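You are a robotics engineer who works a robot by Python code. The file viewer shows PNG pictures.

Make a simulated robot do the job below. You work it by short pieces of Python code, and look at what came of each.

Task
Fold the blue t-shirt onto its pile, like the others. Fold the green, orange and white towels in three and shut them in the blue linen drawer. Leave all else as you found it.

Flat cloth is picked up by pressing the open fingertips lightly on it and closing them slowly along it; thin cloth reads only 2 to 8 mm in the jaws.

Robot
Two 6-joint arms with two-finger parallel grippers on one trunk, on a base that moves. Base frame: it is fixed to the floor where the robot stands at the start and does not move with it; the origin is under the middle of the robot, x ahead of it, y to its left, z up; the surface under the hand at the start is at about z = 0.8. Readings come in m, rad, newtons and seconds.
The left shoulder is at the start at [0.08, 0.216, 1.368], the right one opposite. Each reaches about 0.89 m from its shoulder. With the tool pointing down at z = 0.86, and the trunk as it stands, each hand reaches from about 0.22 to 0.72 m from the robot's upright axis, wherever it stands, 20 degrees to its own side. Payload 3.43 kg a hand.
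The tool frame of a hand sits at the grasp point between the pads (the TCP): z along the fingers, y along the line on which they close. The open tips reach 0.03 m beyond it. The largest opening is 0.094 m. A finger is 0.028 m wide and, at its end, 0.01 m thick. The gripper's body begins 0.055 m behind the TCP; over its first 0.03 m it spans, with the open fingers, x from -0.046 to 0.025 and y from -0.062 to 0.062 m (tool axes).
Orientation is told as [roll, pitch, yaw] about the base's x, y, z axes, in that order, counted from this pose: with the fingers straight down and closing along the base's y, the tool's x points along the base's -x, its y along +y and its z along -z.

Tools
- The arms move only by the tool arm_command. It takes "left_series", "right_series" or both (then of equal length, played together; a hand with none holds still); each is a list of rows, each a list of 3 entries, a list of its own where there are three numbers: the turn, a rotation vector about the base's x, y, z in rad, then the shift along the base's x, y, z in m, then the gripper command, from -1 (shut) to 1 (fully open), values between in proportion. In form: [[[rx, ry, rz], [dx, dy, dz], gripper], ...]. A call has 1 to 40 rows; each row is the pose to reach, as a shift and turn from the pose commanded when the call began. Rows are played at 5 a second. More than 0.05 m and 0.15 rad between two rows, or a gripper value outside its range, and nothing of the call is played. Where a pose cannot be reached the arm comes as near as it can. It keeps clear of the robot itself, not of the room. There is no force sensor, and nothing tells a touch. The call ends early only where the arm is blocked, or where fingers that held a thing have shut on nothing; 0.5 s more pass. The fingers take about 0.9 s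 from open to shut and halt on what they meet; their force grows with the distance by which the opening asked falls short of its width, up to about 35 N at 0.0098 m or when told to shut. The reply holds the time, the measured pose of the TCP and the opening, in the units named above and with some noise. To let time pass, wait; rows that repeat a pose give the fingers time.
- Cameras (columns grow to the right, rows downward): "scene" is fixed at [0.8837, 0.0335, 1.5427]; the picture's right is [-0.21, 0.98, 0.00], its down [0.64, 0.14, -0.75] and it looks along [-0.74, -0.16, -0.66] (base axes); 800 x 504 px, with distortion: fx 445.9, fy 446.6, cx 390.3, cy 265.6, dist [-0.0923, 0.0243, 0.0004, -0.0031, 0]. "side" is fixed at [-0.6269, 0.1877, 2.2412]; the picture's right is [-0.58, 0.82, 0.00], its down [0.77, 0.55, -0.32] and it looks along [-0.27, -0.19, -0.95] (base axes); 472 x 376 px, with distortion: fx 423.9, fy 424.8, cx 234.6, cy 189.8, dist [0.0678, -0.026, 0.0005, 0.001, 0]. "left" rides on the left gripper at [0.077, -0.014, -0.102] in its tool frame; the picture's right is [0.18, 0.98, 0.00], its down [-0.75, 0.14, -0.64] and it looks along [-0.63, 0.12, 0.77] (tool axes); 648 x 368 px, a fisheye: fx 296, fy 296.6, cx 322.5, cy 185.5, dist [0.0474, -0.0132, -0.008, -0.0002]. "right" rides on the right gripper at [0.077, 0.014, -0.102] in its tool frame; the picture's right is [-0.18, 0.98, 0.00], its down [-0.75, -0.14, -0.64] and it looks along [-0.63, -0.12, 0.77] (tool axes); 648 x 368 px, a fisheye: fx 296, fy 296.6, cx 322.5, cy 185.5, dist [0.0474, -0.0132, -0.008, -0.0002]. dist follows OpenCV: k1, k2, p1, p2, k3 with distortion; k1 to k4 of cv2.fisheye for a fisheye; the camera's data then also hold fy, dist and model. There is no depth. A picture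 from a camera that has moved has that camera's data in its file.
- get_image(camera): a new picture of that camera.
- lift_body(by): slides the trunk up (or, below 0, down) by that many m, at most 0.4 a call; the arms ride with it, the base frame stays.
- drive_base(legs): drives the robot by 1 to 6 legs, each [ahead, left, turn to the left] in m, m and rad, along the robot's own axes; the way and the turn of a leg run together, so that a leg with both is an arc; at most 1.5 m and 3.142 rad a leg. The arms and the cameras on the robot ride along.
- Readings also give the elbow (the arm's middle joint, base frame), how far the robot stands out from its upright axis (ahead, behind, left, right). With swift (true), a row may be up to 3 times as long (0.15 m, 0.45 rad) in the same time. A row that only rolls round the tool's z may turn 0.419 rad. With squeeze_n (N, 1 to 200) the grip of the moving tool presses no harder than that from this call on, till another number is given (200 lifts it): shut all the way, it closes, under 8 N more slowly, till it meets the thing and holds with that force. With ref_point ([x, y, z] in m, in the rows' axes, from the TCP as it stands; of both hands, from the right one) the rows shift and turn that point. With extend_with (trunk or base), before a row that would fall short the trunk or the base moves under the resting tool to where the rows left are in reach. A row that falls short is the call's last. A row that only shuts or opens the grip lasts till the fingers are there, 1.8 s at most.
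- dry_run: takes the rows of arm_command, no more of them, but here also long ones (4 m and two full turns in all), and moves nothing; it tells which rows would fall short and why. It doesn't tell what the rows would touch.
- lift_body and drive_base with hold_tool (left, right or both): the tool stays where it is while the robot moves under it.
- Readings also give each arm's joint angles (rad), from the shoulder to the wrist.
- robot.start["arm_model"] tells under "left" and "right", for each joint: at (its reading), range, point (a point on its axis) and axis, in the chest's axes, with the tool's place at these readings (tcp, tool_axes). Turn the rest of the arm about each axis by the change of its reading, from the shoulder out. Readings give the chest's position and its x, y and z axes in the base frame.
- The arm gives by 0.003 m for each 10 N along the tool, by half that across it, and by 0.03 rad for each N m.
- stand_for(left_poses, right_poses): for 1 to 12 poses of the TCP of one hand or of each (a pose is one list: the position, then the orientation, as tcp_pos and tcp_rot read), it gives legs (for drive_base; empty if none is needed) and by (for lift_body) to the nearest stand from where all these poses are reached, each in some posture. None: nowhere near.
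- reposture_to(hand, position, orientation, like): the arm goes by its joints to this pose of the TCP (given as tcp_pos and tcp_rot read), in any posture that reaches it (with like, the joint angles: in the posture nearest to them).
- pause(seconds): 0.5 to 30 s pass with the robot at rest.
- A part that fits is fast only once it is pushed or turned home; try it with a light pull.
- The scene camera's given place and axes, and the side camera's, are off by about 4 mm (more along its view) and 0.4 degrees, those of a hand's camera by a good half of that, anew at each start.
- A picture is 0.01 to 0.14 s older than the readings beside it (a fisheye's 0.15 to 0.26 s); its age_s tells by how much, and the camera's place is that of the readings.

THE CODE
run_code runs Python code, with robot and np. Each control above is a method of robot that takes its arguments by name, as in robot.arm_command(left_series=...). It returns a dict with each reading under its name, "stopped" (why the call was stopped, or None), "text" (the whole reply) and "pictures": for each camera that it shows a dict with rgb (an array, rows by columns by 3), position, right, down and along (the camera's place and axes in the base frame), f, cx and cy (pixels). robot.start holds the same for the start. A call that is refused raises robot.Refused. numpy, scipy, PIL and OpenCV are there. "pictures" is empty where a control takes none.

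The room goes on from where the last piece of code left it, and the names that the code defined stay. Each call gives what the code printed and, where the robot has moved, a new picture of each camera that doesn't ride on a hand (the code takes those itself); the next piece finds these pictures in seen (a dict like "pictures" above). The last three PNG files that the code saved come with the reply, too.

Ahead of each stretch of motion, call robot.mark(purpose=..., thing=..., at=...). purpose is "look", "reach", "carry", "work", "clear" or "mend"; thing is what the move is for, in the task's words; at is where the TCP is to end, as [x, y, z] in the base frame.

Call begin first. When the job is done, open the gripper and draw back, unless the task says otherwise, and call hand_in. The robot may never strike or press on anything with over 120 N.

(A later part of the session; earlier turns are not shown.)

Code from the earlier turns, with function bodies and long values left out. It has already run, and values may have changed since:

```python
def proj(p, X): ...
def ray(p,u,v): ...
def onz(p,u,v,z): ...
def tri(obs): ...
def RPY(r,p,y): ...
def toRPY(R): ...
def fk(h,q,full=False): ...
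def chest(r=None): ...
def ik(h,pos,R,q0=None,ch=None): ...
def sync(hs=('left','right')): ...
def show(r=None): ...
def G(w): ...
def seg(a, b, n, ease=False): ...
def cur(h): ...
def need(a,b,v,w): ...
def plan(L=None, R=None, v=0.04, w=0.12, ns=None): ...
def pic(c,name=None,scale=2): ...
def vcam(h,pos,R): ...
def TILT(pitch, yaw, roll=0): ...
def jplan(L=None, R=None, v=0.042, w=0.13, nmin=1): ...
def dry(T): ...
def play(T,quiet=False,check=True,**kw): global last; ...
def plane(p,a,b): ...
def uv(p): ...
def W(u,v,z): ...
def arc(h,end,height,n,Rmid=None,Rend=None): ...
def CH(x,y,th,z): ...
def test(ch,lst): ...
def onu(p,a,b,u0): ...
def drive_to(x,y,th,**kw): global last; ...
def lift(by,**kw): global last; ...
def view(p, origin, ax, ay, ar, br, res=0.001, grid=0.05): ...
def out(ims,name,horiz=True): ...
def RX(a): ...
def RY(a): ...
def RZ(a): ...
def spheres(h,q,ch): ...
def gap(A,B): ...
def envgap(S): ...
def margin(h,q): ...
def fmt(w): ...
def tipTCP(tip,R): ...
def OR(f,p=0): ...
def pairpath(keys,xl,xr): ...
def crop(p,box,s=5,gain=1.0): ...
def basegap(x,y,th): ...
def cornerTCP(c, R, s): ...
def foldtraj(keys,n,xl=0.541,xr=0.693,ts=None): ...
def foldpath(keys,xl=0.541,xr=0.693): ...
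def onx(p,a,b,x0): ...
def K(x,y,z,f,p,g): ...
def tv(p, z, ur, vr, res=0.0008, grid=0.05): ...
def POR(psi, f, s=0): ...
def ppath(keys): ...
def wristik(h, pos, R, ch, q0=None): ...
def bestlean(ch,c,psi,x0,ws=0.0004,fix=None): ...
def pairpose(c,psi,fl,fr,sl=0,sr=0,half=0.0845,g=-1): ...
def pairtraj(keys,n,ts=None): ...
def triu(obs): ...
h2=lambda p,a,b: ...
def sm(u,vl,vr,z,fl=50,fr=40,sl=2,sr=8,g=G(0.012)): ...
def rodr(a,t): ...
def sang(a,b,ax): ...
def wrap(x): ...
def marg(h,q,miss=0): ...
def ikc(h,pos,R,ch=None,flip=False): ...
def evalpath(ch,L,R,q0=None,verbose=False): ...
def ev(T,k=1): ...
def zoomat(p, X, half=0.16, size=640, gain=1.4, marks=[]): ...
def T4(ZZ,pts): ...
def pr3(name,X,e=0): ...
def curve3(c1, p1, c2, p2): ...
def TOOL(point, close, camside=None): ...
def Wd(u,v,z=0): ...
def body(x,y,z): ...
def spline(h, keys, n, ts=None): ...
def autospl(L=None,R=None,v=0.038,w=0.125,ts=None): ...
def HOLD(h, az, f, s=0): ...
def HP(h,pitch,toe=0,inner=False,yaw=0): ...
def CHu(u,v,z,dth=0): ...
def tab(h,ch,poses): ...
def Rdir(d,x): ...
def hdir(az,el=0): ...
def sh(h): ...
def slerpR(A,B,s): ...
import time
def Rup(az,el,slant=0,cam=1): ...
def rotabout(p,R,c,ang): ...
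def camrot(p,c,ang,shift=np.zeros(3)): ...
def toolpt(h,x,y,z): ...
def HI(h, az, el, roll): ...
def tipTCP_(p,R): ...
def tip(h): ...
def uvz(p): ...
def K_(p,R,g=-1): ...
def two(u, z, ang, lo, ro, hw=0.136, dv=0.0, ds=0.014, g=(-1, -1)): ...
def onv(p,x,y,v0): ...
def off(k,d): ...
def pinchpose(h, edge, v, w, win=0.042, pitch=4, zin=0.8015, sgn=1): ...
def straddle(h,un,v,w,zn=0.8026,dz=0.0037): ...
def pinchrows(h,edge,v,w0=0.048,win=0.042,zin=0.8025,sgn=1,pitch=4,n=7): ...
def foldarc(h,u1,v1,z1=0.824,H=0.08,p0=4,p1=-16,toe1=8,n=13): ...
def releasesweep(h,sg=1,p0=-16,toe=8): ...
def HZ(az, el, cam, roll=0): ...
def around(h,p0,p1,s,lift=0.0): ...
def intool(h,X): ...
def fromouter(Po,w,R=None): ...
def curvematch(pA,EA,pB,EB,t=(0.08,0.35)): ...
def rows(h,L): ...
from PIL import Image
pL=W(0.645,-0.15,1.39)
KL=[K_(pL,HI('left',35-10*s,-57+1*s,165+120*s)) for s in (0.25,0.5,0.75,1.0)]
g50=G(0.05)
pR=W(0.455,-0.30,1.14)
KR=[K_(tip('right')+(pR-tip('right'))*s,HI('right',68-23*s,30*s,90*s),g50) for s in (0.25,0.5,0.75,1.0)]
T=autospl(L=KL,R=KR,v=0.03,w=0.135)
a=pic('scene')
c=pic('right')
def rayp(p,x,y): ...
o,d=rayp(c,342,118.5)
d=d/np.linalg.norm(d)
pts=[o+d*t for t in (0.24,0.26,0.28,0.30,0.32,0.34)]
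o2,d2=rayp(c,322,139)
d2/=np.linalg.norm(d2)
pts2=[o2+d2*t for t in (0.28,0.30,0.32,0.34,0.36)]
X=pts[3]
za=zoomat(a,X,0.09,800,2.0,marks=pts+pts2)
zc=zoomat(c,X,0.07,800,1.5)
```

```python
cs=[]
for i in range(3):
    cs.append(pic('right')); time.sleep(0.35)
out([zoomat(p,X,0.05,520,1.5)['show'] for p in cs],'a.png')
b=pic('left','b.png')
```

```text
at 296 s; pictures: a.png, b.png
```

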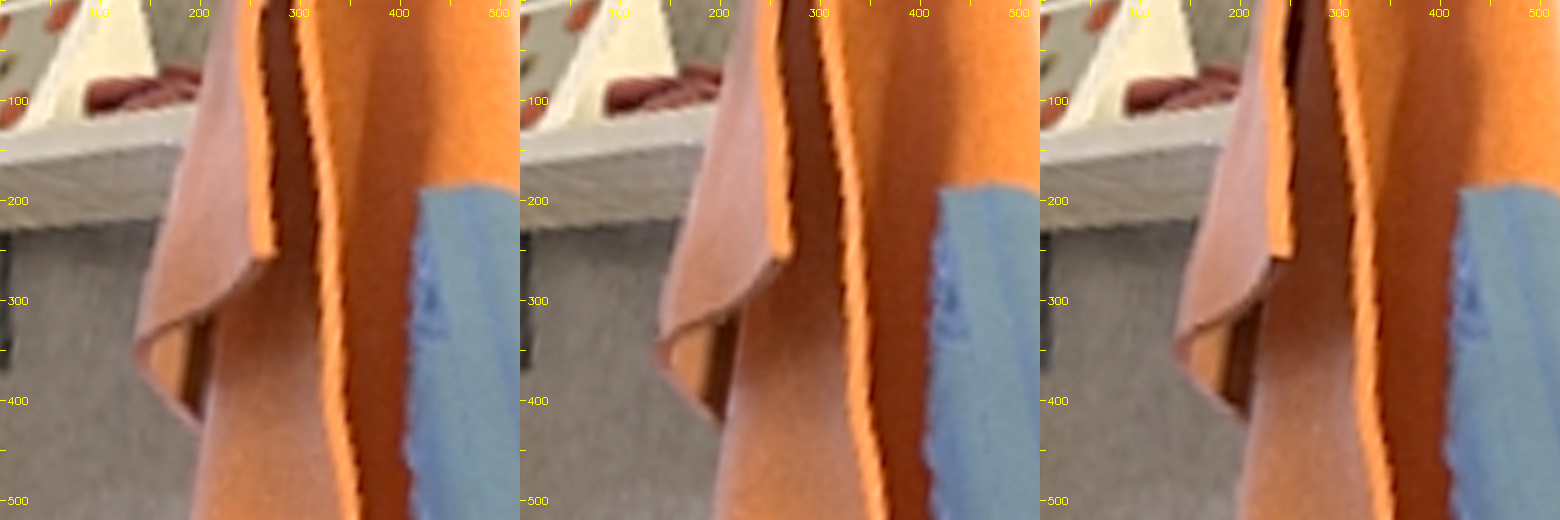

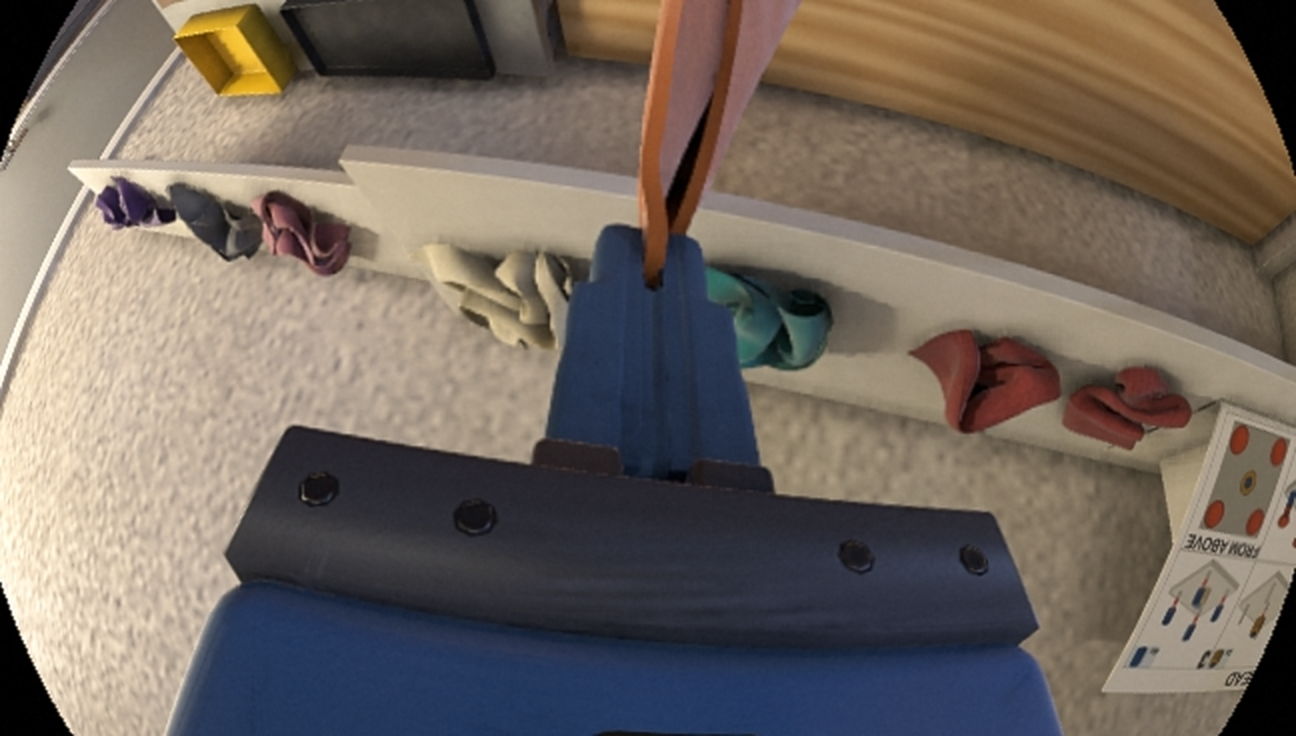

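```python
c1=cs[1]
pR=W(0.512,-0.272,1.075); RR=HI('right',55,42,90)
T=plan(R=[(pR,RR,G(0.04))],v=0.025,w=0.08)
print(ev(T),dry(T))
robot.mark(purpose='reach',thing='orange towel',at=[float(x) for x in pR])
play(T)
c2=pic('right','c.png')
out([zoomat(c1,X,0.07,800,1.5)['show'],zoomat(c2,X,0.07,800,1.5)['show']],'a.png')
```

```text
5 rows err 0.000 marg 0.08 gap 0.287 env 0.093 table every row is in reach
t 298.8 stopped None base [-0.1051, -0.1222, -0.126] chest z 1.4578
  left [0.6077, -0.222, 1.4136] [ -9.9 -32.6 -14.4] w 0.0027 q [-0.307, 1.162, 0.0, 1.36, 0.073, -1.93, 0.185] err [ 1.4  0.3 -1.3]
  right [0.4743, -0.3343, 1.0747] [-179.8   47.9   47.7] w 0.0398 q [0.093, 0.49, 0.0, 0.449, 2.438, -1.672, 0.784] err [ 1.3  1.  -0.3]
at 299 s; pictures: scene, side, c.png, a.png
```

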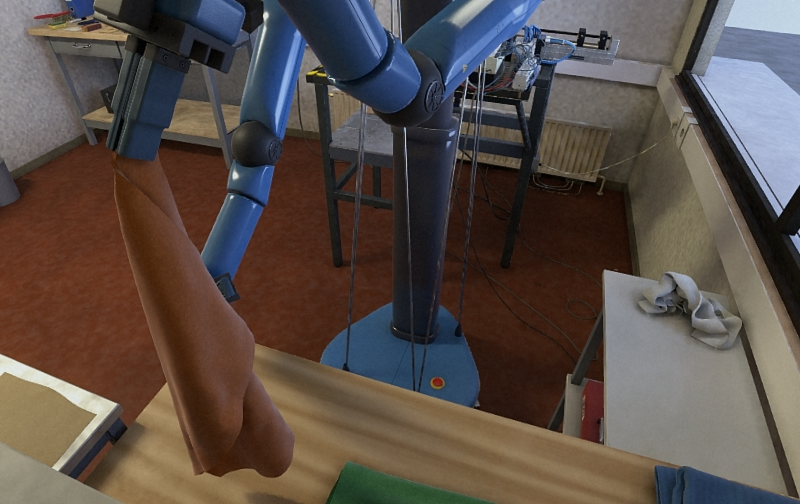

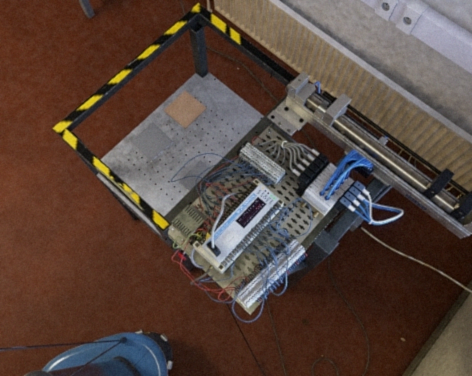

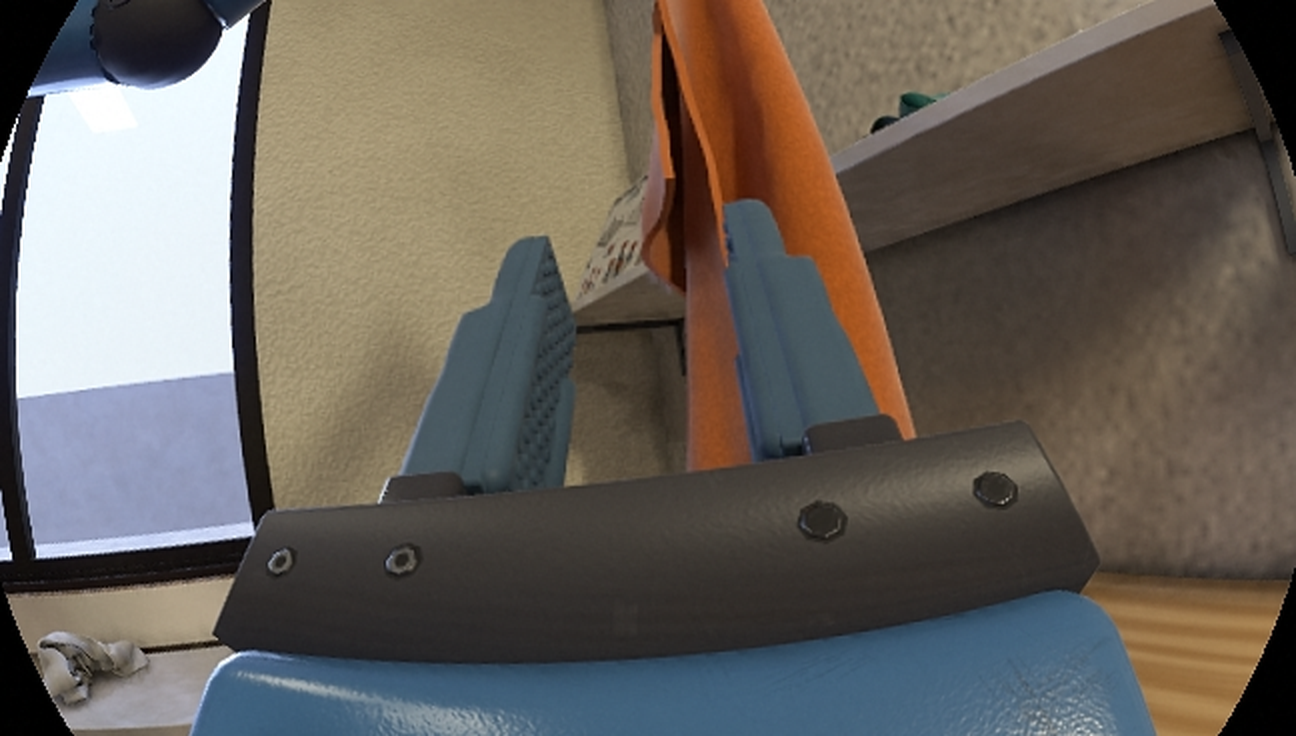

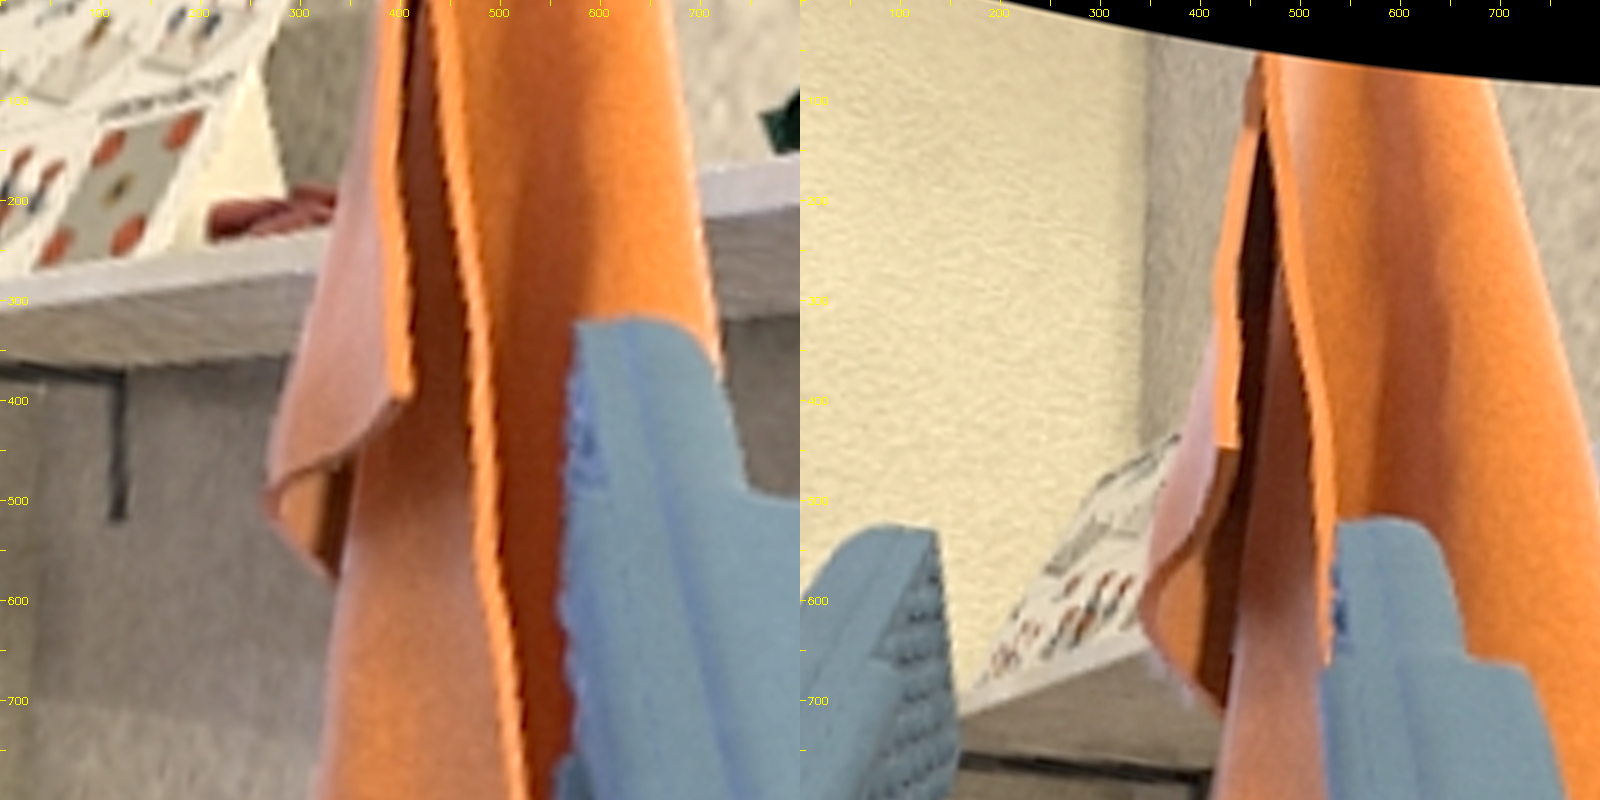

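```python
z1=zoomat(c1,X,0.07,800,1.5); z2=zoomat(c2,X,0.07,800,1.5)
print('B',triu([(z1,402,399),(z2,429,447)]))
print('kink up',triu([(z1,398,290),(z2,431,340)]), triu([(z1,386,190),(z2,424,270)]))
print('fold',triu([(z1,270,497),(z2,347,605)]))
print('mid',triu([(z1,340,457),(z2,395,535)]))
EA=[(428,0),(440,100),(457,200),(475,300),(486,380),(484,470),(486,560),(500,650),(516,760)]
EB=[(466,60),(478,180),(492,280),(510,370),(524,450),(526,530),(524,600),(527,660)]
r=curvematch(z1,EA,z2,EB,t=(0.2,0.42))
print(r)
c3=pic('right'); z3=zoomat(c3,X,0.07,800,1.5)
a=pic('scene')
out([z3['show'],zoomat(a,X,0.12,800,1.8)['show']],'a.png')
```

```text
B (array([ 0.5842, -0.1827,  1.1545]), array([-0.7,  0.4,  0.6, -0.4]))
kink up (array([ 0.5824, -0.1848,  1.1755]), array([ 4.3, -2.1, -4. ,  2.2])) (array([ 0.5861, -0.1772,  1.1959]), array([ 3.1, -1.4, -2.8,  1.5]))
fold (array([ 0.5961, -0.1297,  1.1357]), array([ 2.3, -1.4, -2.2,  1.4]))
mid (array([ 0.5914, -0.1577,  1.144 ]), array([ 2.1, -1.2, -2. ,  1.2]))
[(array([ 0.58662736, -0.23858207,  1.24147797]), np.float64(0.13689490090743917)), (array([ 0.58417117, -0.24367282,  1.21878366]), np.float64(0.1850946728991085)), (array([ 0.57731394, -0.25326423,  1.19578703]), np.float64(0.2743972459236276)), (array([ 0.57590344, -0.25878008,  1.17496164]), np.float64(0.23478484782705764)), (array([ 0.57644658, -0.26104784,  1.15892163]), np.float64(0.404829367643102)), (array([ 0.57798686, -0.25938245,  1.14109178]), np.float64(0.2888979634035629)), (array([ 0.57166962, -0.26442128,  1.12359449]), np.float64(0.43305352714993084)), (array([ 0.55526096, -0.27944427,  1.1084166 ]), np.float64(8.197003957545258)), (array([ 0.52010121, -0.30758403,  1.09599583]), np.float64(54.432075312334995))]
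at 301 s; pictures: a.png
```

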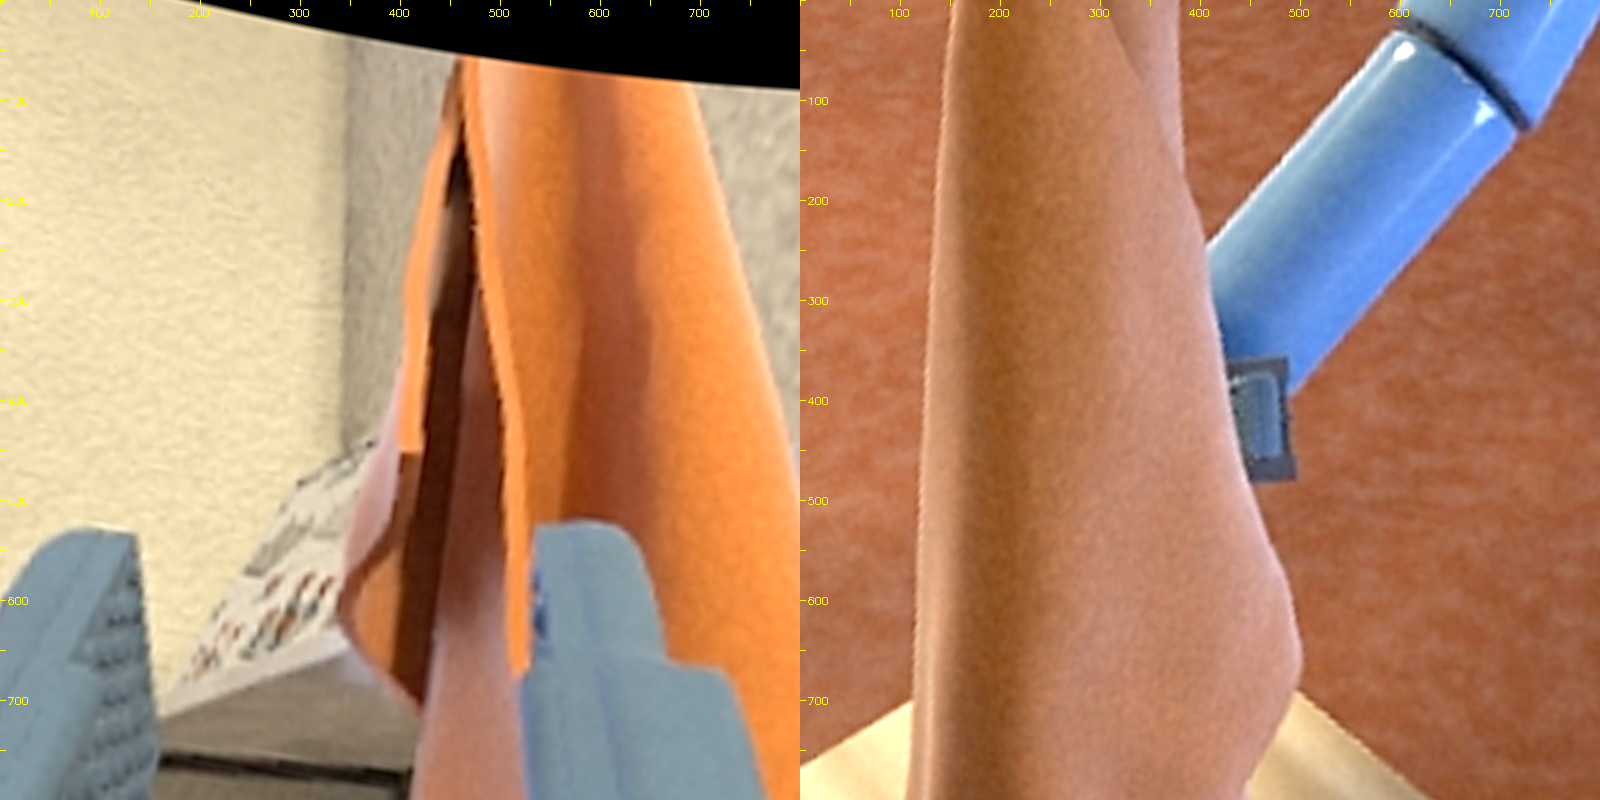

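```python
Bp=W(0.583,-0.183,1.1545)
fa=np.radians(76); fd=Wd(np.cos(fa),np.sin(fa),0); nr=Wd(np.sin(fa),-np.cos(fa),0)
F=Bp+0.026*fd+np.array([0,0,0.015])
RR=HI('right',65,35,90)
dd=fd*np.cos(np.radians(35))+np.array([0,0,np.sin(np.radians(35))])
pG=F-0.011*nr; pM=pG-0.052*dd
tab('right',chest(),[('mouth',pM,RR),('grasp',pG,RR)])
T=plan(R=[(pM,RR,G(0.03))],v=0.022,w=0.08)
print(ev(T),dry(T))
robot.mark(purpose='reach',thing='orange towel',at=[float(x) for x in pG])
play(T)
c4=pic('right','c.png')
z4=zoomat(c4,Bp,0.06,800,1.5,marks=[Bp,F,F+0.009*nr])
out([z4['show']],'a.png')
```

```text
mouth    [-0.01  0.56  0.    0.64  2.3  -1.45  1.01] miss 0.000 marg 0.29 env 0.177 table | flip [-0.84  1.45 -2.13] 0.29
  grasp    [-0.09  0.55  0.    0.76  2.32 -1.32  1.04] miss 0.000 marg 0.41 env 0.207 table | flip [-0.82  1.32 -2.1 ] 0.41
6 rows err 0.000 marg 0.07 gap 0.236 env 0.107 table every row is in reach
t 302.4 stopped None base [-0.1052, -0.1222, -0.126] chest z 1.4579
  left [0.6068, -0.222, 1.4142] [ -9.9 -32.6 -14.4] w 0.0027 q [-0.307, 1.162, 0.0, 1.36, 0.073, -1.93, 0.185] err [ 0.5  0.3 -0.7]
  right [0.5399, -0.2664, 1.1391] [179.7  55.   57.6] w 0.0296 q [-0.014, 0.578, 0.0, 0.613, 2.3, -1.459, 1.002] err [ 1.4  1.1 -0.6]
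at 303 s; pictures: scene, side, c.png, a.png
```

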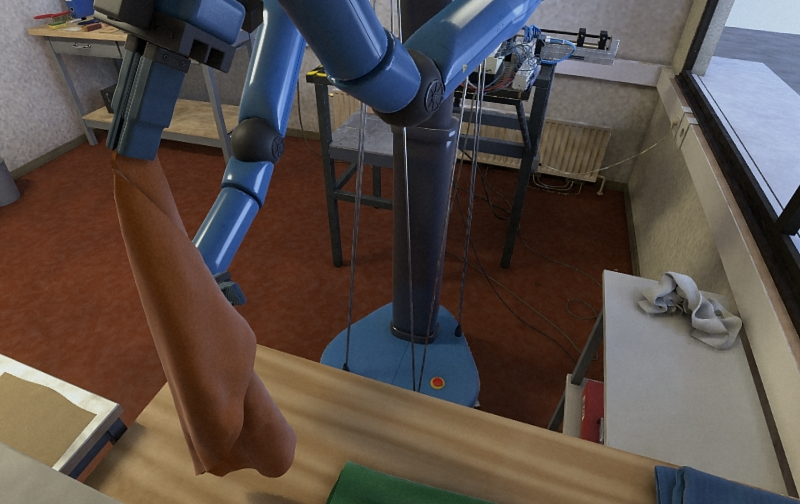

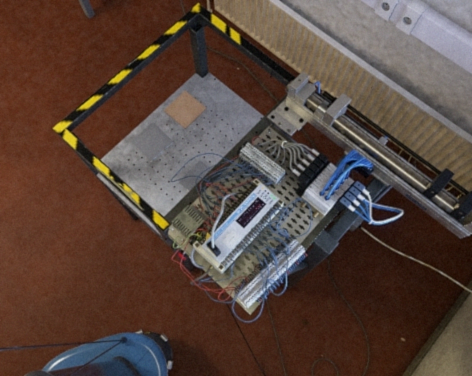

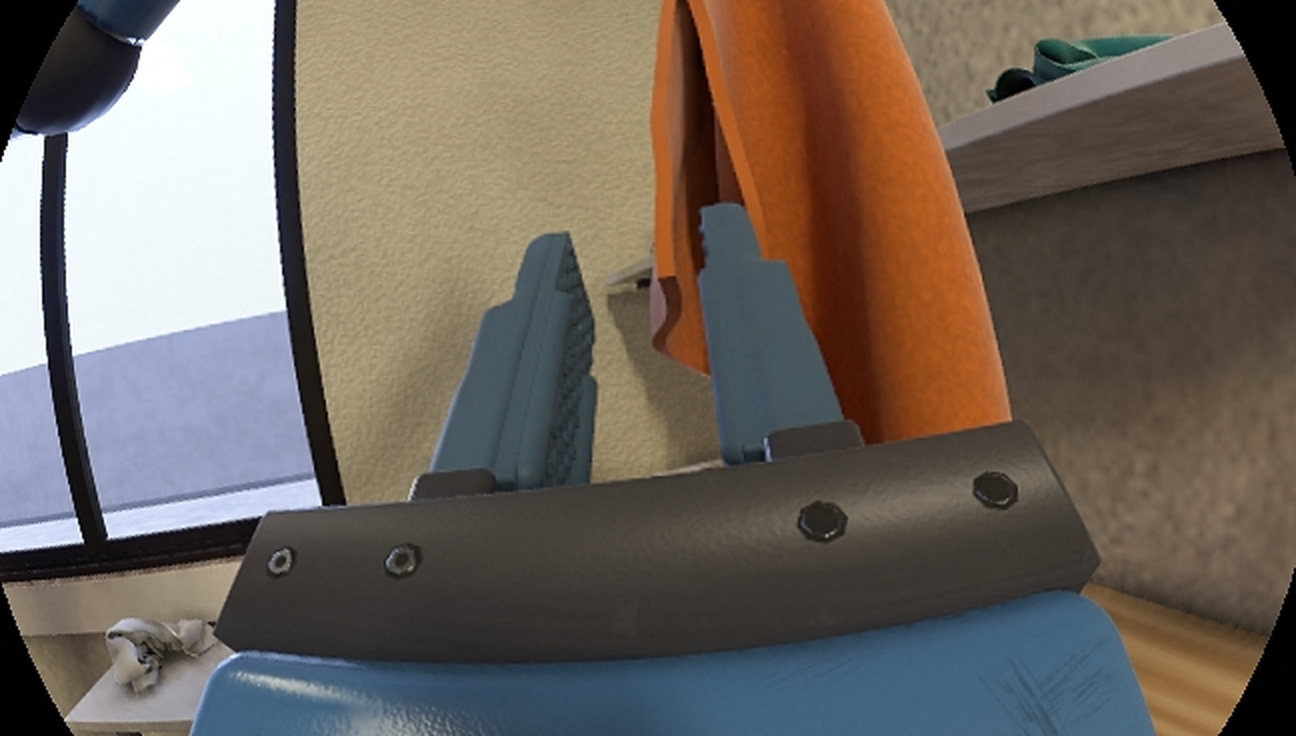

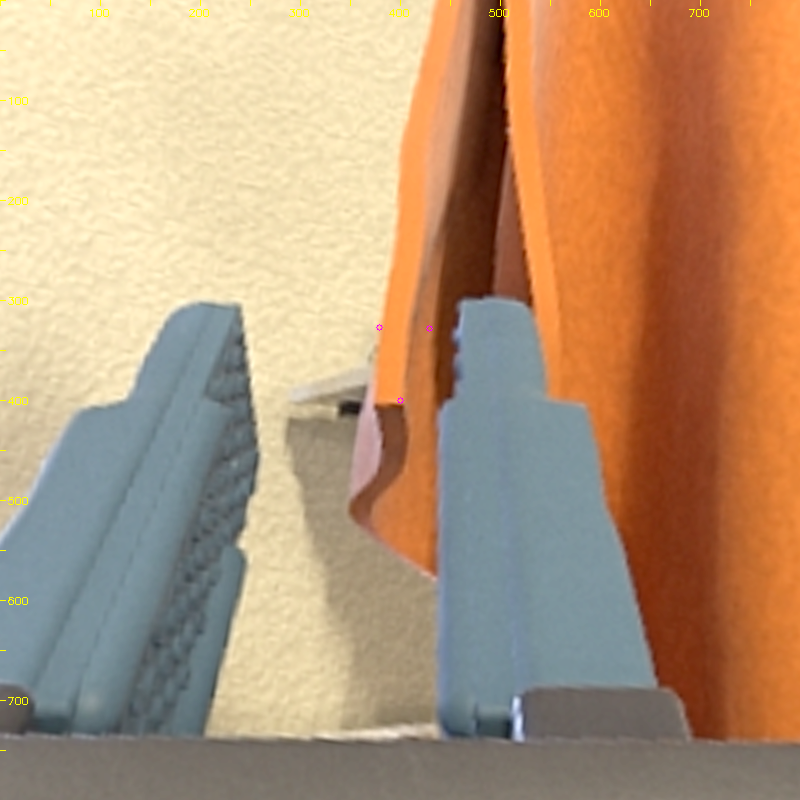

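```python
pG2=pG+0.004*nr+0.002*dd
T=plan(R=[(pG2,RR,G(0.03)),(pG2+0.003*nr,RR,-1)],v=0.02,w=0.08)
print(ev(T),dry(T))
play(T)
c5=pic('right','c.png'); a=pic('scene')
out([zoomat(c5,tip('right'),0.05,800,1.5)['show'],zoomat(a,tip('right'),0.12,800,1.8)['show']],'a.png')
```

```text
4 rows err 0.000 marg 0.08 gap 0.199 env 0.188 table every row is in reach
t 304.7 stopped None base [-0.1052, -0.1222, -0.126] chest z 1.4579
  left [0.6067, -0.222, 1.4142] [ -9.9 -32.6 -14.4] w 0.0027 q [-0.309, 1.162, 0.0, 1.36, 0.073, -1.93, 0.185] err [ 0.4  0.3 -0.7]
  right [0.5625, -0.2279, 1.1702] [179.7  55.   57.6] w 0.007 q [-0.091, 0.604, 0.0, 0.67, 2.325, -1.349, 1.016] err [ 1.4  1.  -0.4]
at 306 s; pictures: scene, side, c.png, a.png
```

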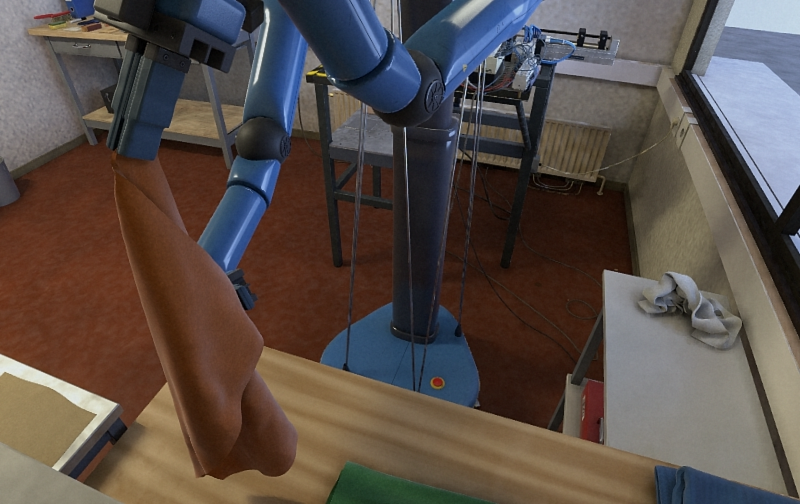

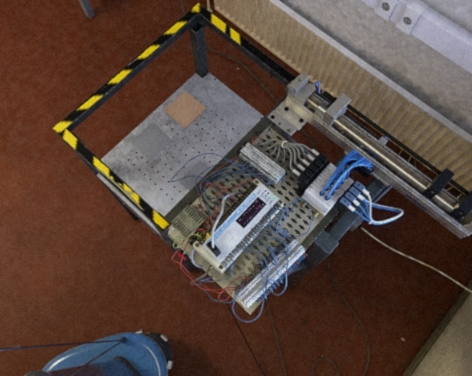

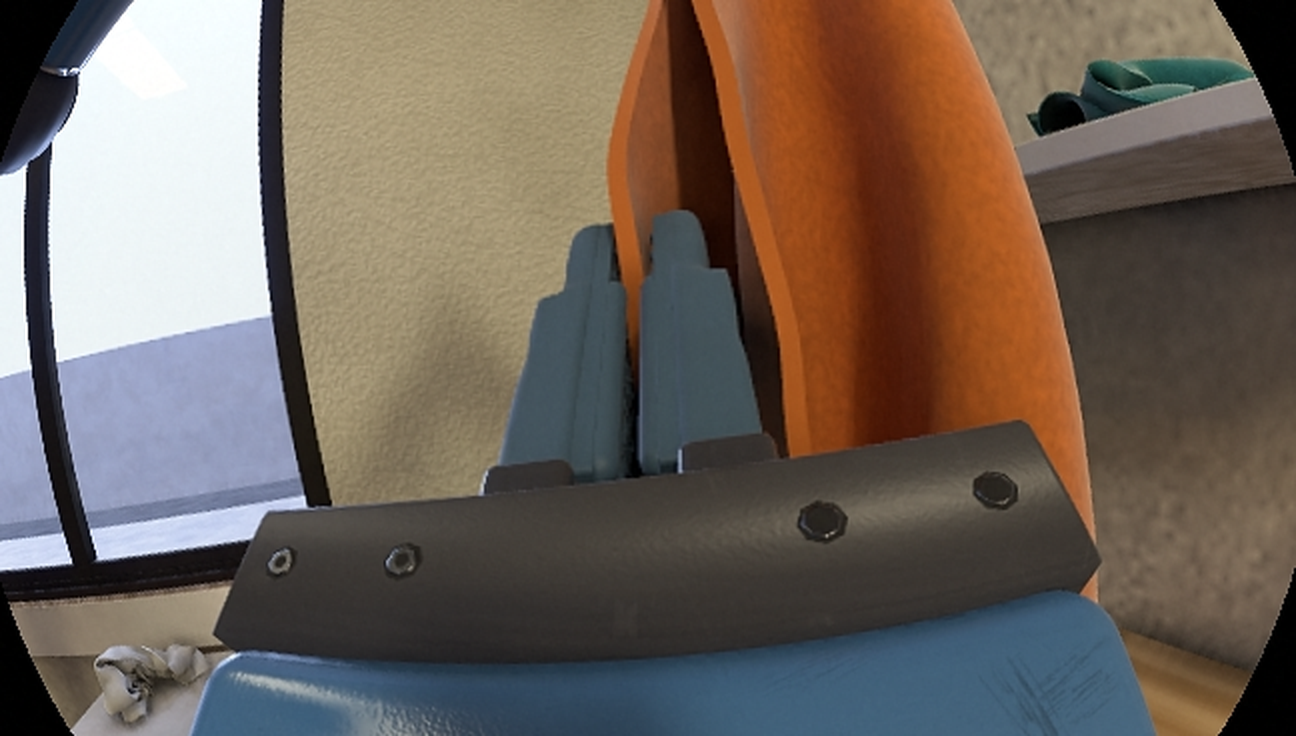

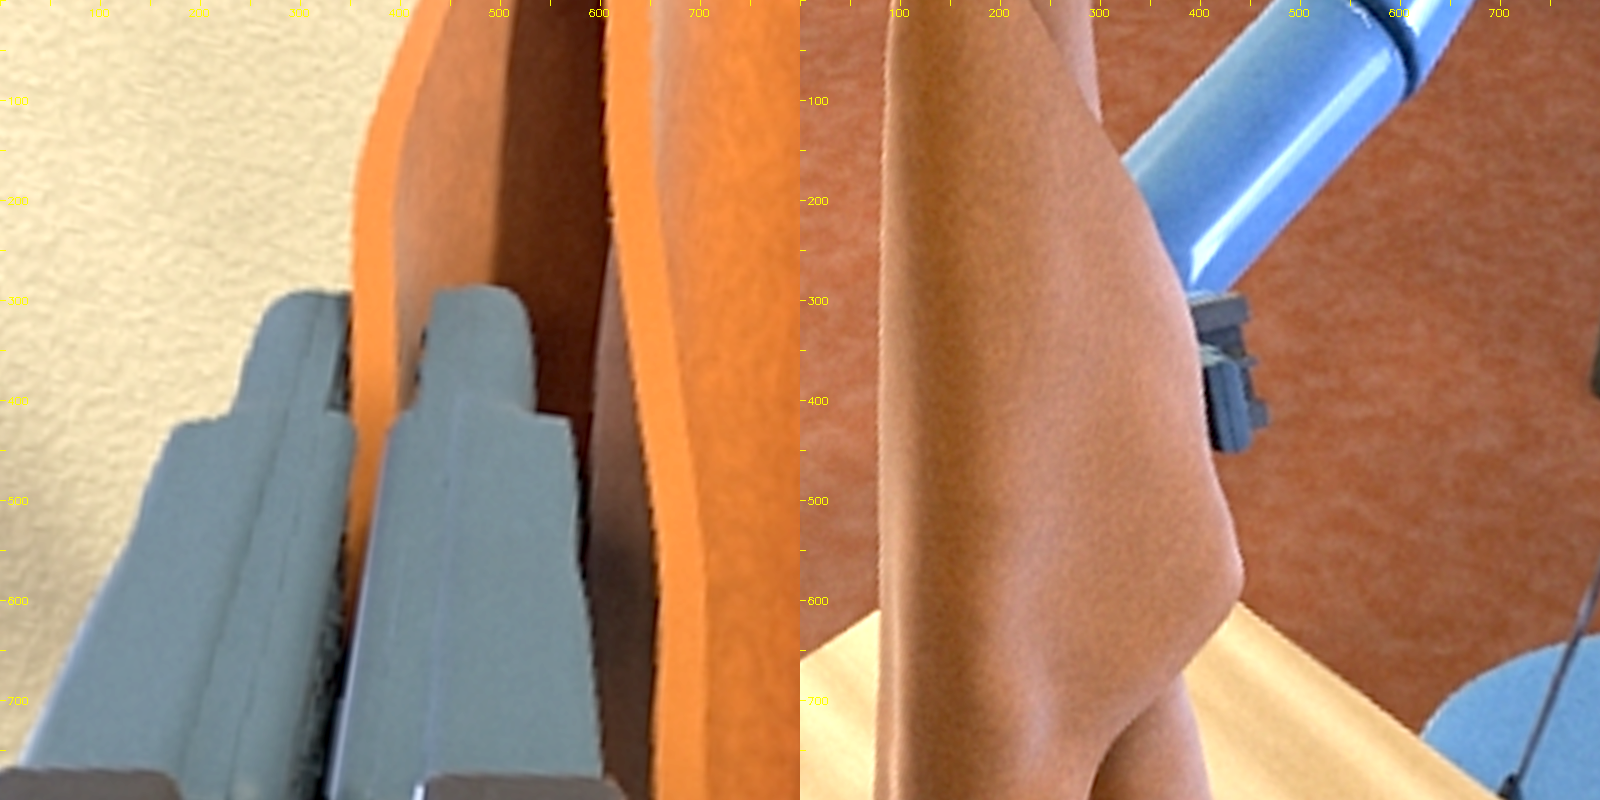

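```python
r=robot.get_image(camera='right')
print({k:v for k,v in r.items() if k not in('pictures','text')})
c5=pic('right')
out([zoomat(c5,tip('right'),0.035,800,1.5)['show']],'a.png')
```

```text
{'stopped': None, 'taken': ''}
at 308 s; pictures: a.png
```

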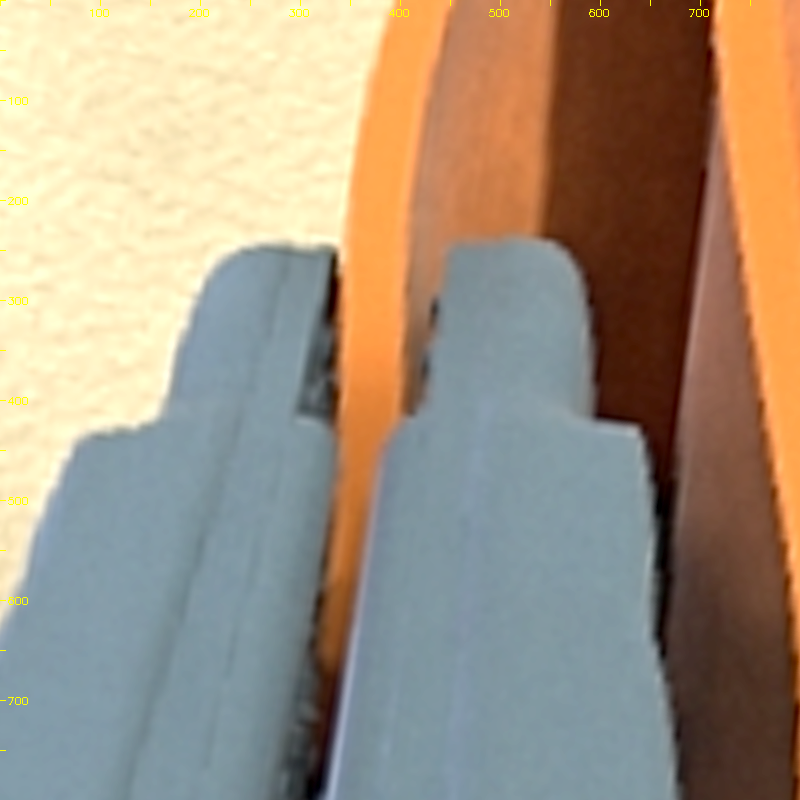

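```python
print(uvz(tip('left')),uvz(tip('right')))
keys=[((0.640,-0.145,1.39),(25,-55,340),(0.570,-0.175,1.192),(63,33,84)),
      ((0.620,-0.135,1.385),(28,-49,395),(0.555,-0.205,1.205),(60,30,70)),
      ((0.580,-0.122,1.365),(35,-33,440),(0.535,-0.255,1.230),(57,25,48)),
      ((0.530,-0.112,1.335),(42,-10,470),(0.505,-0.310,1.265),(53,18,20)),
      ((0.475,-0.107,1.30),(48,12,492),(0.475,-0.342,1.30),(50,10,-5))]
KL=[K_(W(*k[0]),HI('left',*k[1])) for k in keys]; KR=[K_(W(*k[2]),HI('right',*k[3])) for k in keys]
T=autospl(L=KL,R=KR,v=0.03,w=0.135)
print(ev(T),dry(T))
_=evalpath(chest(),T['left'],T['right'],verbose=True)
print(T['left'][0])
```

```text
[ 0.645 -0.15   1.39 ] [ 0.596 -0.133  1.188]
29 rows err 0.000 marg -0.14 gap 0.188 env 0.190 shelf left hand would fall short: row 23, 24, 25, 26, 27, 28 (row 23: joint 6 at its end (1 is at the shoulder); short by 0.005 m and 0.052 rad; another posture of the arm reaches the last pose; with extend_with the robot looks for a place from which the rows are in reach)
left [ 0.606 -0.222  1.415] [-0.31  1.16  0.    1.36  0.08 -1.93  0.32] 0.000 0.190 shelf | right [ 0.556 -0.235  1.171] [-0.08  0.56  0.    0.75  2.31 -1.32  1.04] 0.000 0.209 table | gap 0.199
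left [ 0.606 -0.222  1.415] [-0.31  1.16  0.    1.37  0.08 -1.93  0.45] 0.000 0.191 shelf | right [ 0.551 -0.24   1.171] [-0.07  0.53  0.    0.81  2.3  -1.31  1.05] 0.000 0.210 table | gap 0.200
left [ 0.605 -0.221  1.415] [-0.31  1.15  0.    1.37  0.08 -1.93  0.58] 0.000 0.192 shelf | right [ 0.546 -0.246  1.172] [-0.05  0.51  0.    0.86  2.29 -1.3   1.06] 0.000 0.212 table | gap 0.201
left [ 0.605 -0.22   1.415] [-0.3   1.15  0.    1.38  0.08 -1.93  0.71] 0.000 0.193 shelf | right [ 0.542 -0.251  1.173] [-0.04  0.48  0.    0.9   2.28 -1.28  1.07] 0.000 0.213 table | gap 0.202
left [ 0.604 -0.219  1.415] [-0.3   1.15  0.    1.39  0.08 -1.94  0.84] 0.000 0.195 shelf | right [ 0.537 -0.256  1.173] [-0.03  0.46  0.    0.94  2.26 -1.27  1.07] 0.000 0.215 table | gap 0.203
left [ 0.603 -0.218  1.415] [-0.3   1.14  0.    1.4   0.08 -1.94  0.98] 0.000 0.195 shelf | right [ 0.533 -0.261  1.174] [-0.02  0.44  0.    0.98  2.25 -1.27  1.08] 0.000 0.217 table | gap 0.203
left [ 0.602 -0.217  1.415] [-0.3   1.14  0.    1.41  0.08 -1.94  1.11] 0.000 0.193 shelf | right [ 0.53  -0.266  1.175] [-0.01  0.42  0.    1.01  2.24 -1.26  1.08] 0.000 0.219 table | gap 0.204
left [ 0.601 -0.216  1.414] [-0.3   1.13  0.    1.43  0.09 -1.94  1.24] 0.000 0.192 shelf | right [ 0.526 -0.27   1.177] [-0.    0.41  0.    1.05  2.23 -1.25  1.07] 0.000 0.221 table | gap 0.204
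left [ 0.599 -0.214  1.414] [-0.29  1.12  0.    1.45  0.11 -1.94  1.37] 0.000 0.192 shelf | right [ 0.523 -0.274  1.178] [ 0.01  0.39  0.    1.08  2.22 -1.24  1.06] 0.000 0.224 table | gap 0.204
left [ 0.596 -0.212  1.413] [-0.29  1.1   0.    1.48  0.12 -1.94  1.51] 0.000 0.194 shelf | right [ 0.521 -0.278  1.18 ] [ 0.02  0.38  0.    1.11  2.2  -1.22  1.04] 0.000 0.227 table | gap 0.203
left [ 0.594 -0.21   1.412] [-0.28  1.09  0.    1.51  0.13 -1.94  1.64] 0.000 0.196 shelf | right [ 0.518 -0.281  1.182] [ 0.02  0.36  0.    1.15  2.19 -1.21  1.02] 0.000 0.230 table | gap 0.202
left [ 0.59  -0.208  1.411] [-0.28  1.07  0.    1.54  0.14 -1.94  1.77] 0.000 0.200 shelf | right [ 0.516 -0.285  1.184] [ 0.03  0.35  0.    1.18  2.18 -1.2   1.01] 0.000 0.234 table | gap 0.200
left [ 0.587 -0.205  1.41 ] [-0.28  1.05  0.    1.58  0.14 -1.94  1.91] 0.000 0.204 shelf | right [ 0.513 -0.289  1.186] [ 0.04  0.33  0.    1.21  2.16 -1.19  0.99] 0.000 0.238 table | gap 0.199
left [ 0.583 -0.203  1.408] [-0.28  1.03  0.    1.61  0.15 -1.94  2.04] 0.000 0.210 shelf | right [ 0.509 -0.294  1.189] [ 0.05  0.32  0.    1.25  2.15 -1.18  0.98] 0.000 0.241 table | gap 0.197
left [ 0.578 -0.2    1.406] [-0.26  1.    0.    1.66  0.18 -1.92  2.17] 0.000 0.216 shelf | right [ 0.506 -0.299  1.192] [ 0.07  0.3   0.    1.29  2.12 -1.17  0.95] 0.000 0.247 table | gap 0.196
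left [ 0.572 -0.196  1.403] [-0.25  0.96  0.    1.72  0.23 -1.9   2.3 ] 0.000 0.224 shelf | right [ 0.502 -0.306  1.196] [ 0.09  0.29  0.    1.33  2.09 -1.16  0.93] 0.000 0.254 table | gap 0.194
left [ 0.566 -0.192  1.398] [-0.23  0.91  0.    1.78  0.27 -1.87  2.43] 0.000 0.234 shelf | right [ 0.497 -0.314  1.201] [ 0.11  0.27  0.    1.37  2.06 -1.15  0.9 ] 0.000 0.261 table | gap 0.191
left [ 0.558 -0.187  1.393] [-0.22  0.86  0.    1.85  0.31 -1.84  2.55] 0.000 0.245 shelf | right [ 0.492 -0.323  1.206] [ 0.13  0.26  0.    1.42  2.03 -1.15  0.88] 0.000 0.269 table | gap 0.189
left [ 0.55  -0.183  1.388] [-0.21  0.81  0.    1.91  0.33 -1.8   2.68] 0.000 0.257 shelf | right [ 0.486 -0.332  1.211] [ 0.16  0.24  0.    1.47  2.   -1.15  0.86] 0.000 0.277 table | gap 0.188
left [ 0.541 -0.178  1.382] [-0.2   0.75  0.    1.97  0.35 -1.76  2.8 ] 0.000 0.270 shelf | right [ 0.481 -0.342  1.217] [ 0.18  0.23  0.    1.51  1.98 -1.15  0.83] 0.000 0.284 table | gap 0.188
left [ 0.532 -0.174  1.375] [-0.17  0.68  0.    2.03  0.42 -1.68  2.89] 0.000 0.280 shelf | right [ 0.474 -0.352  1.224] [ 0.21  0.21  0.    1.57  1.93 -1.15  0.79] 0.000 0.294 table | gap 0.189
left [ 0.523 -0.169  1.367] [-0.14  0.6   0.    2.08  0.49 -1.59  2.97] 0.000 0.292 shelf | right [ 0.466 -0.363  1.231] [ 0.25  0.2   0.    1.63  1.88 -1.16  0.76] 0.000 0.306 table | gap 0.192
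left [ 0.512 -0.164  1.358] [-0.12  0.52  0.    2.13  0.56 -1.49  3.04] 0.000 0.304 shelf | right [ 0.457 -0.374  1.24 ] [ 0.28  0.19  0.    1.69  1.84 -1.17  0.72] 0.000 0.319 table | gap 0.196
left [ 0.501 -0.16   1.348] [-0.1   0.43  0.    2.17  0.61 -1.37  3.1 ] 0.000 0.317 shelf | right [ 0.448 -0.385  1.249] [ 0.31  0.18  0.    1.74  1.8  -1.18  0.68] 0.000 0.330 table | gap 0.201
left [ 0.49  -0.156  1.338] [-0.09  0.34  0.    2.2   0.68 -1.25 -3.14] 0.000 0.329 shelf | right [ 0.44  -0.394  1.257] [ 0.34  0.17  0.    1.8   1.76 -1.19  0.64] 0.000 0.340 shelf | gap 0.206
left [ 0.478 -0.152  1.328] [-0.06  0.26  0.    2.2   0.8  -1.14  3.14] 0.000 0.339 shelf | right [ 0.431 -0.402  1.266] [ 0.37  0.16  0.    1.86  1.71 -1.21  0.61] 0.000 0.348 shelf | gap 0.210
left [ 0.466 -0.149  1.317] [-0.05  0.19  0.    2.2   0.93 -1.03  3.11] 0.000 0.349 shelf | right [ 0.423 -0.409  1.275] [ 0.4   0.16  0.    1.91  1.66 -1.23  0.58] 0.000 0.357 shelf | gap 0.216
left [ 0.454 -0.146  1.306] [-0.04  0.11  0.    2.18  1.08 -0.92  3.05] 0.000 0.360 shelf | right [ 0.414 -0.415  1.285] [ 0.43  0.16  0.    1.97  1.62 -1.26  0.54] 0.000 0.367 shelf | gap 0.222
left [ 0.441 -0.143  1.294] [-0.04  0.04  0.    2.15  1.25 -0.82  2.96] 0.000 0.372 shelf | right [ 0.406 -0.42   1.295] [ 0.45  0.16  0.    2.02  1.58 -1.28  0.5 ] 0.000 0.377 shelf | gap 0.228
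(array([ 0.60622237, -0.22203616,  1.41486519]), array([[-0.85126466,  0.22623028,  0.47346419],
       [ 0.08496271,  0.94980719, -0.30107746],
       [-0.51781253, -0.21606981, -0.82775843]]), -1.0)
at 309 s; pictures: scene, side
```

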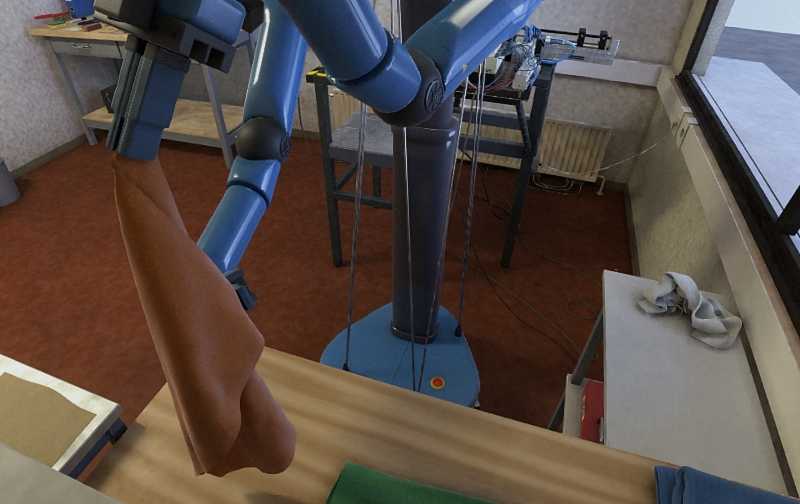

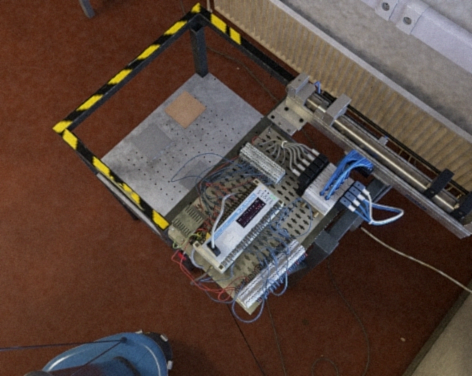

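```python
print('B by old triangulation in tool frame',np.round(intool('right',Bp),4))
mk=[toolpt('right',x,0,z) for x in (0.014,0.0,-0.014) for z in (0.03,0.02,0.01,0,-0.01,-0.02,-0.03)]
z5=zoomat(c5,toolpt('right',0,0,0.005),0.04,900,1.6,marks=mk)
out([z5['show']],'a.png')
for m in mk: print(np.round(intool('right',m),3),np.round(proj(z5,m)))
```

```text
B by old triangulation in tool frame [ 0.0032  0.0086 -0.0319]
[0.014 0.    0.03 ] [464. 183.]
[ 0.014 -0.     0.02 ] [455. 230.]
[0.014 0.    0.01 ] [444. 283.]
[ 0.014 -0.     0.   ] [433. 344.]
[ 0.014 -0.    -0.01 ] [420. 413.]
[ 0.014  0.    -0.02 ] [404. 492.]
[ 0.014 -0.    -0.03 ] [386. 585.]
[-0.    0.    0.03] [472. 309.]
[-0.   -0.    0.02] [464. 360.]
[0.   0.   0.01] [454. 418.]
[0. 0. 0.] [444. 483.]
[-0.   -0.   -0.01] [433. 557.]
[ 0.    0.   -0.02] [419. 641.]
[ 0.   -0.   -0.03] [404. 738.]
[-0.014  0.     0.03 ] [479. 422.]
[-0.014 -0.     0.02 ] [472. 477.]
[-0.014  0.     0.01 ] [463. 538.]
[-0.014  0.    -0.   ] [454. 606.]
[-0.014 -0.    -0.01 ] [444. 683.]
[-0.014  0.    -0.02 ] [432. 770.]
[-0.014 -0.    -0.03 ] [419. 869.]
at 309 s; pictures: a.png
```

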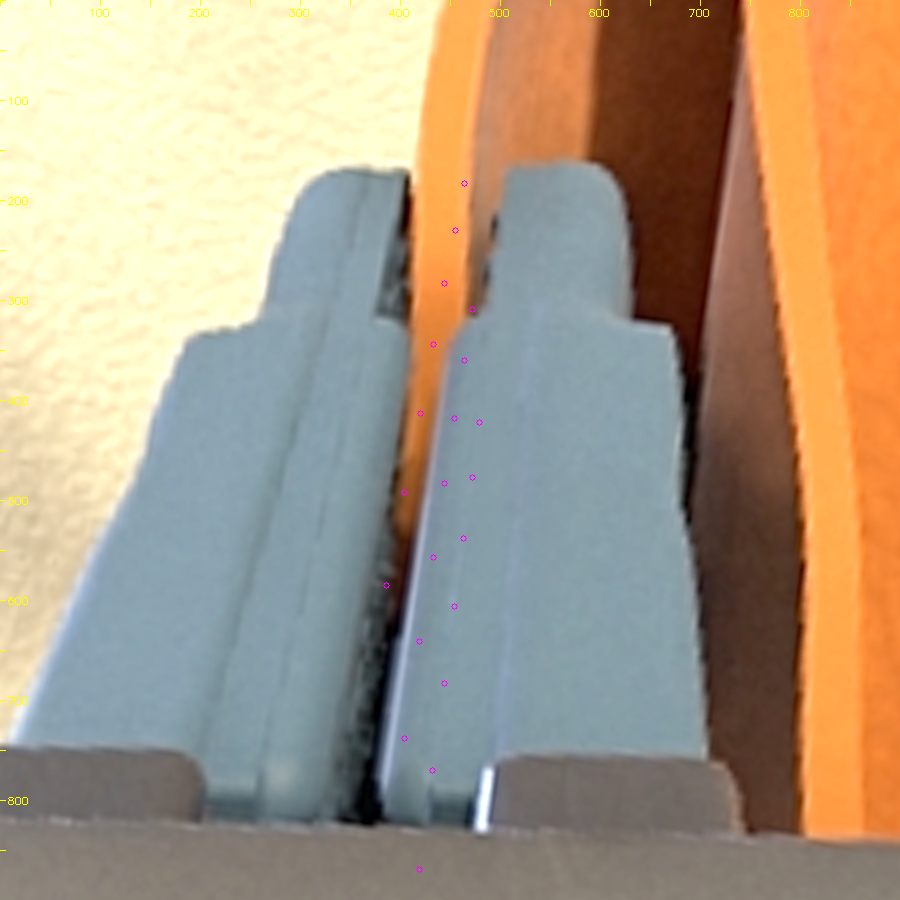

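```python
keys=[((0.640,-0.145,1.39),(25,-55,336),(0.585,-0.155,1.205),(63,33,84)),
      ((0.620,-0.135,1.385),(28,-49,386),(0.567,-0.190,1.215),(60,30,70)),
      ((0.580,-0.122,1.365),(35,-32,427),(0.540,-0.245,1.235),(57,25,48)),
      ((0.530,-0.112,1.335),(42,-9,454),(0.508,-0.298,1.267),(53,18,20)),
      ((0.475,-0.107,1.30),(48,13,486),(0.478,-0.330,1.30),(50,10,-5))]
KL=[K_(W(*k[0]),HI('left',*k[1])) for k in keys]; KR=[K_(W(*k[2]),HI('right',*k[3])) for k in keys]
T=autospl(L=KL,R=KR,v=0.03,w=0.135)
print(ev(T),dry(T))
def tips(T): return [(l[0]+l[1][:,2]*0.03, r[0]+r[1][:,2]*0.03) for l,r in zip(T['left'],T['right'])]
print(np.round([np.linalg.norm(l-r) for l,r in tips(T)],3))
```

```text
28 rows err 0.000 marg 0.07 gap 0.176 env 0.190 shelf every row is in reach
[0.206 0.203 0.201 0.198 0.196 0.194 0.193 0.192 0.191 0.19  0.188 0.187
 0.186 0.185 0.184 0.183 0.182 0.183 0.184 0.186 0.19  0.195 0.2   0.204
 0.208 0.214 0.219 0.223]
at 309 s; pictures: scene, side
```

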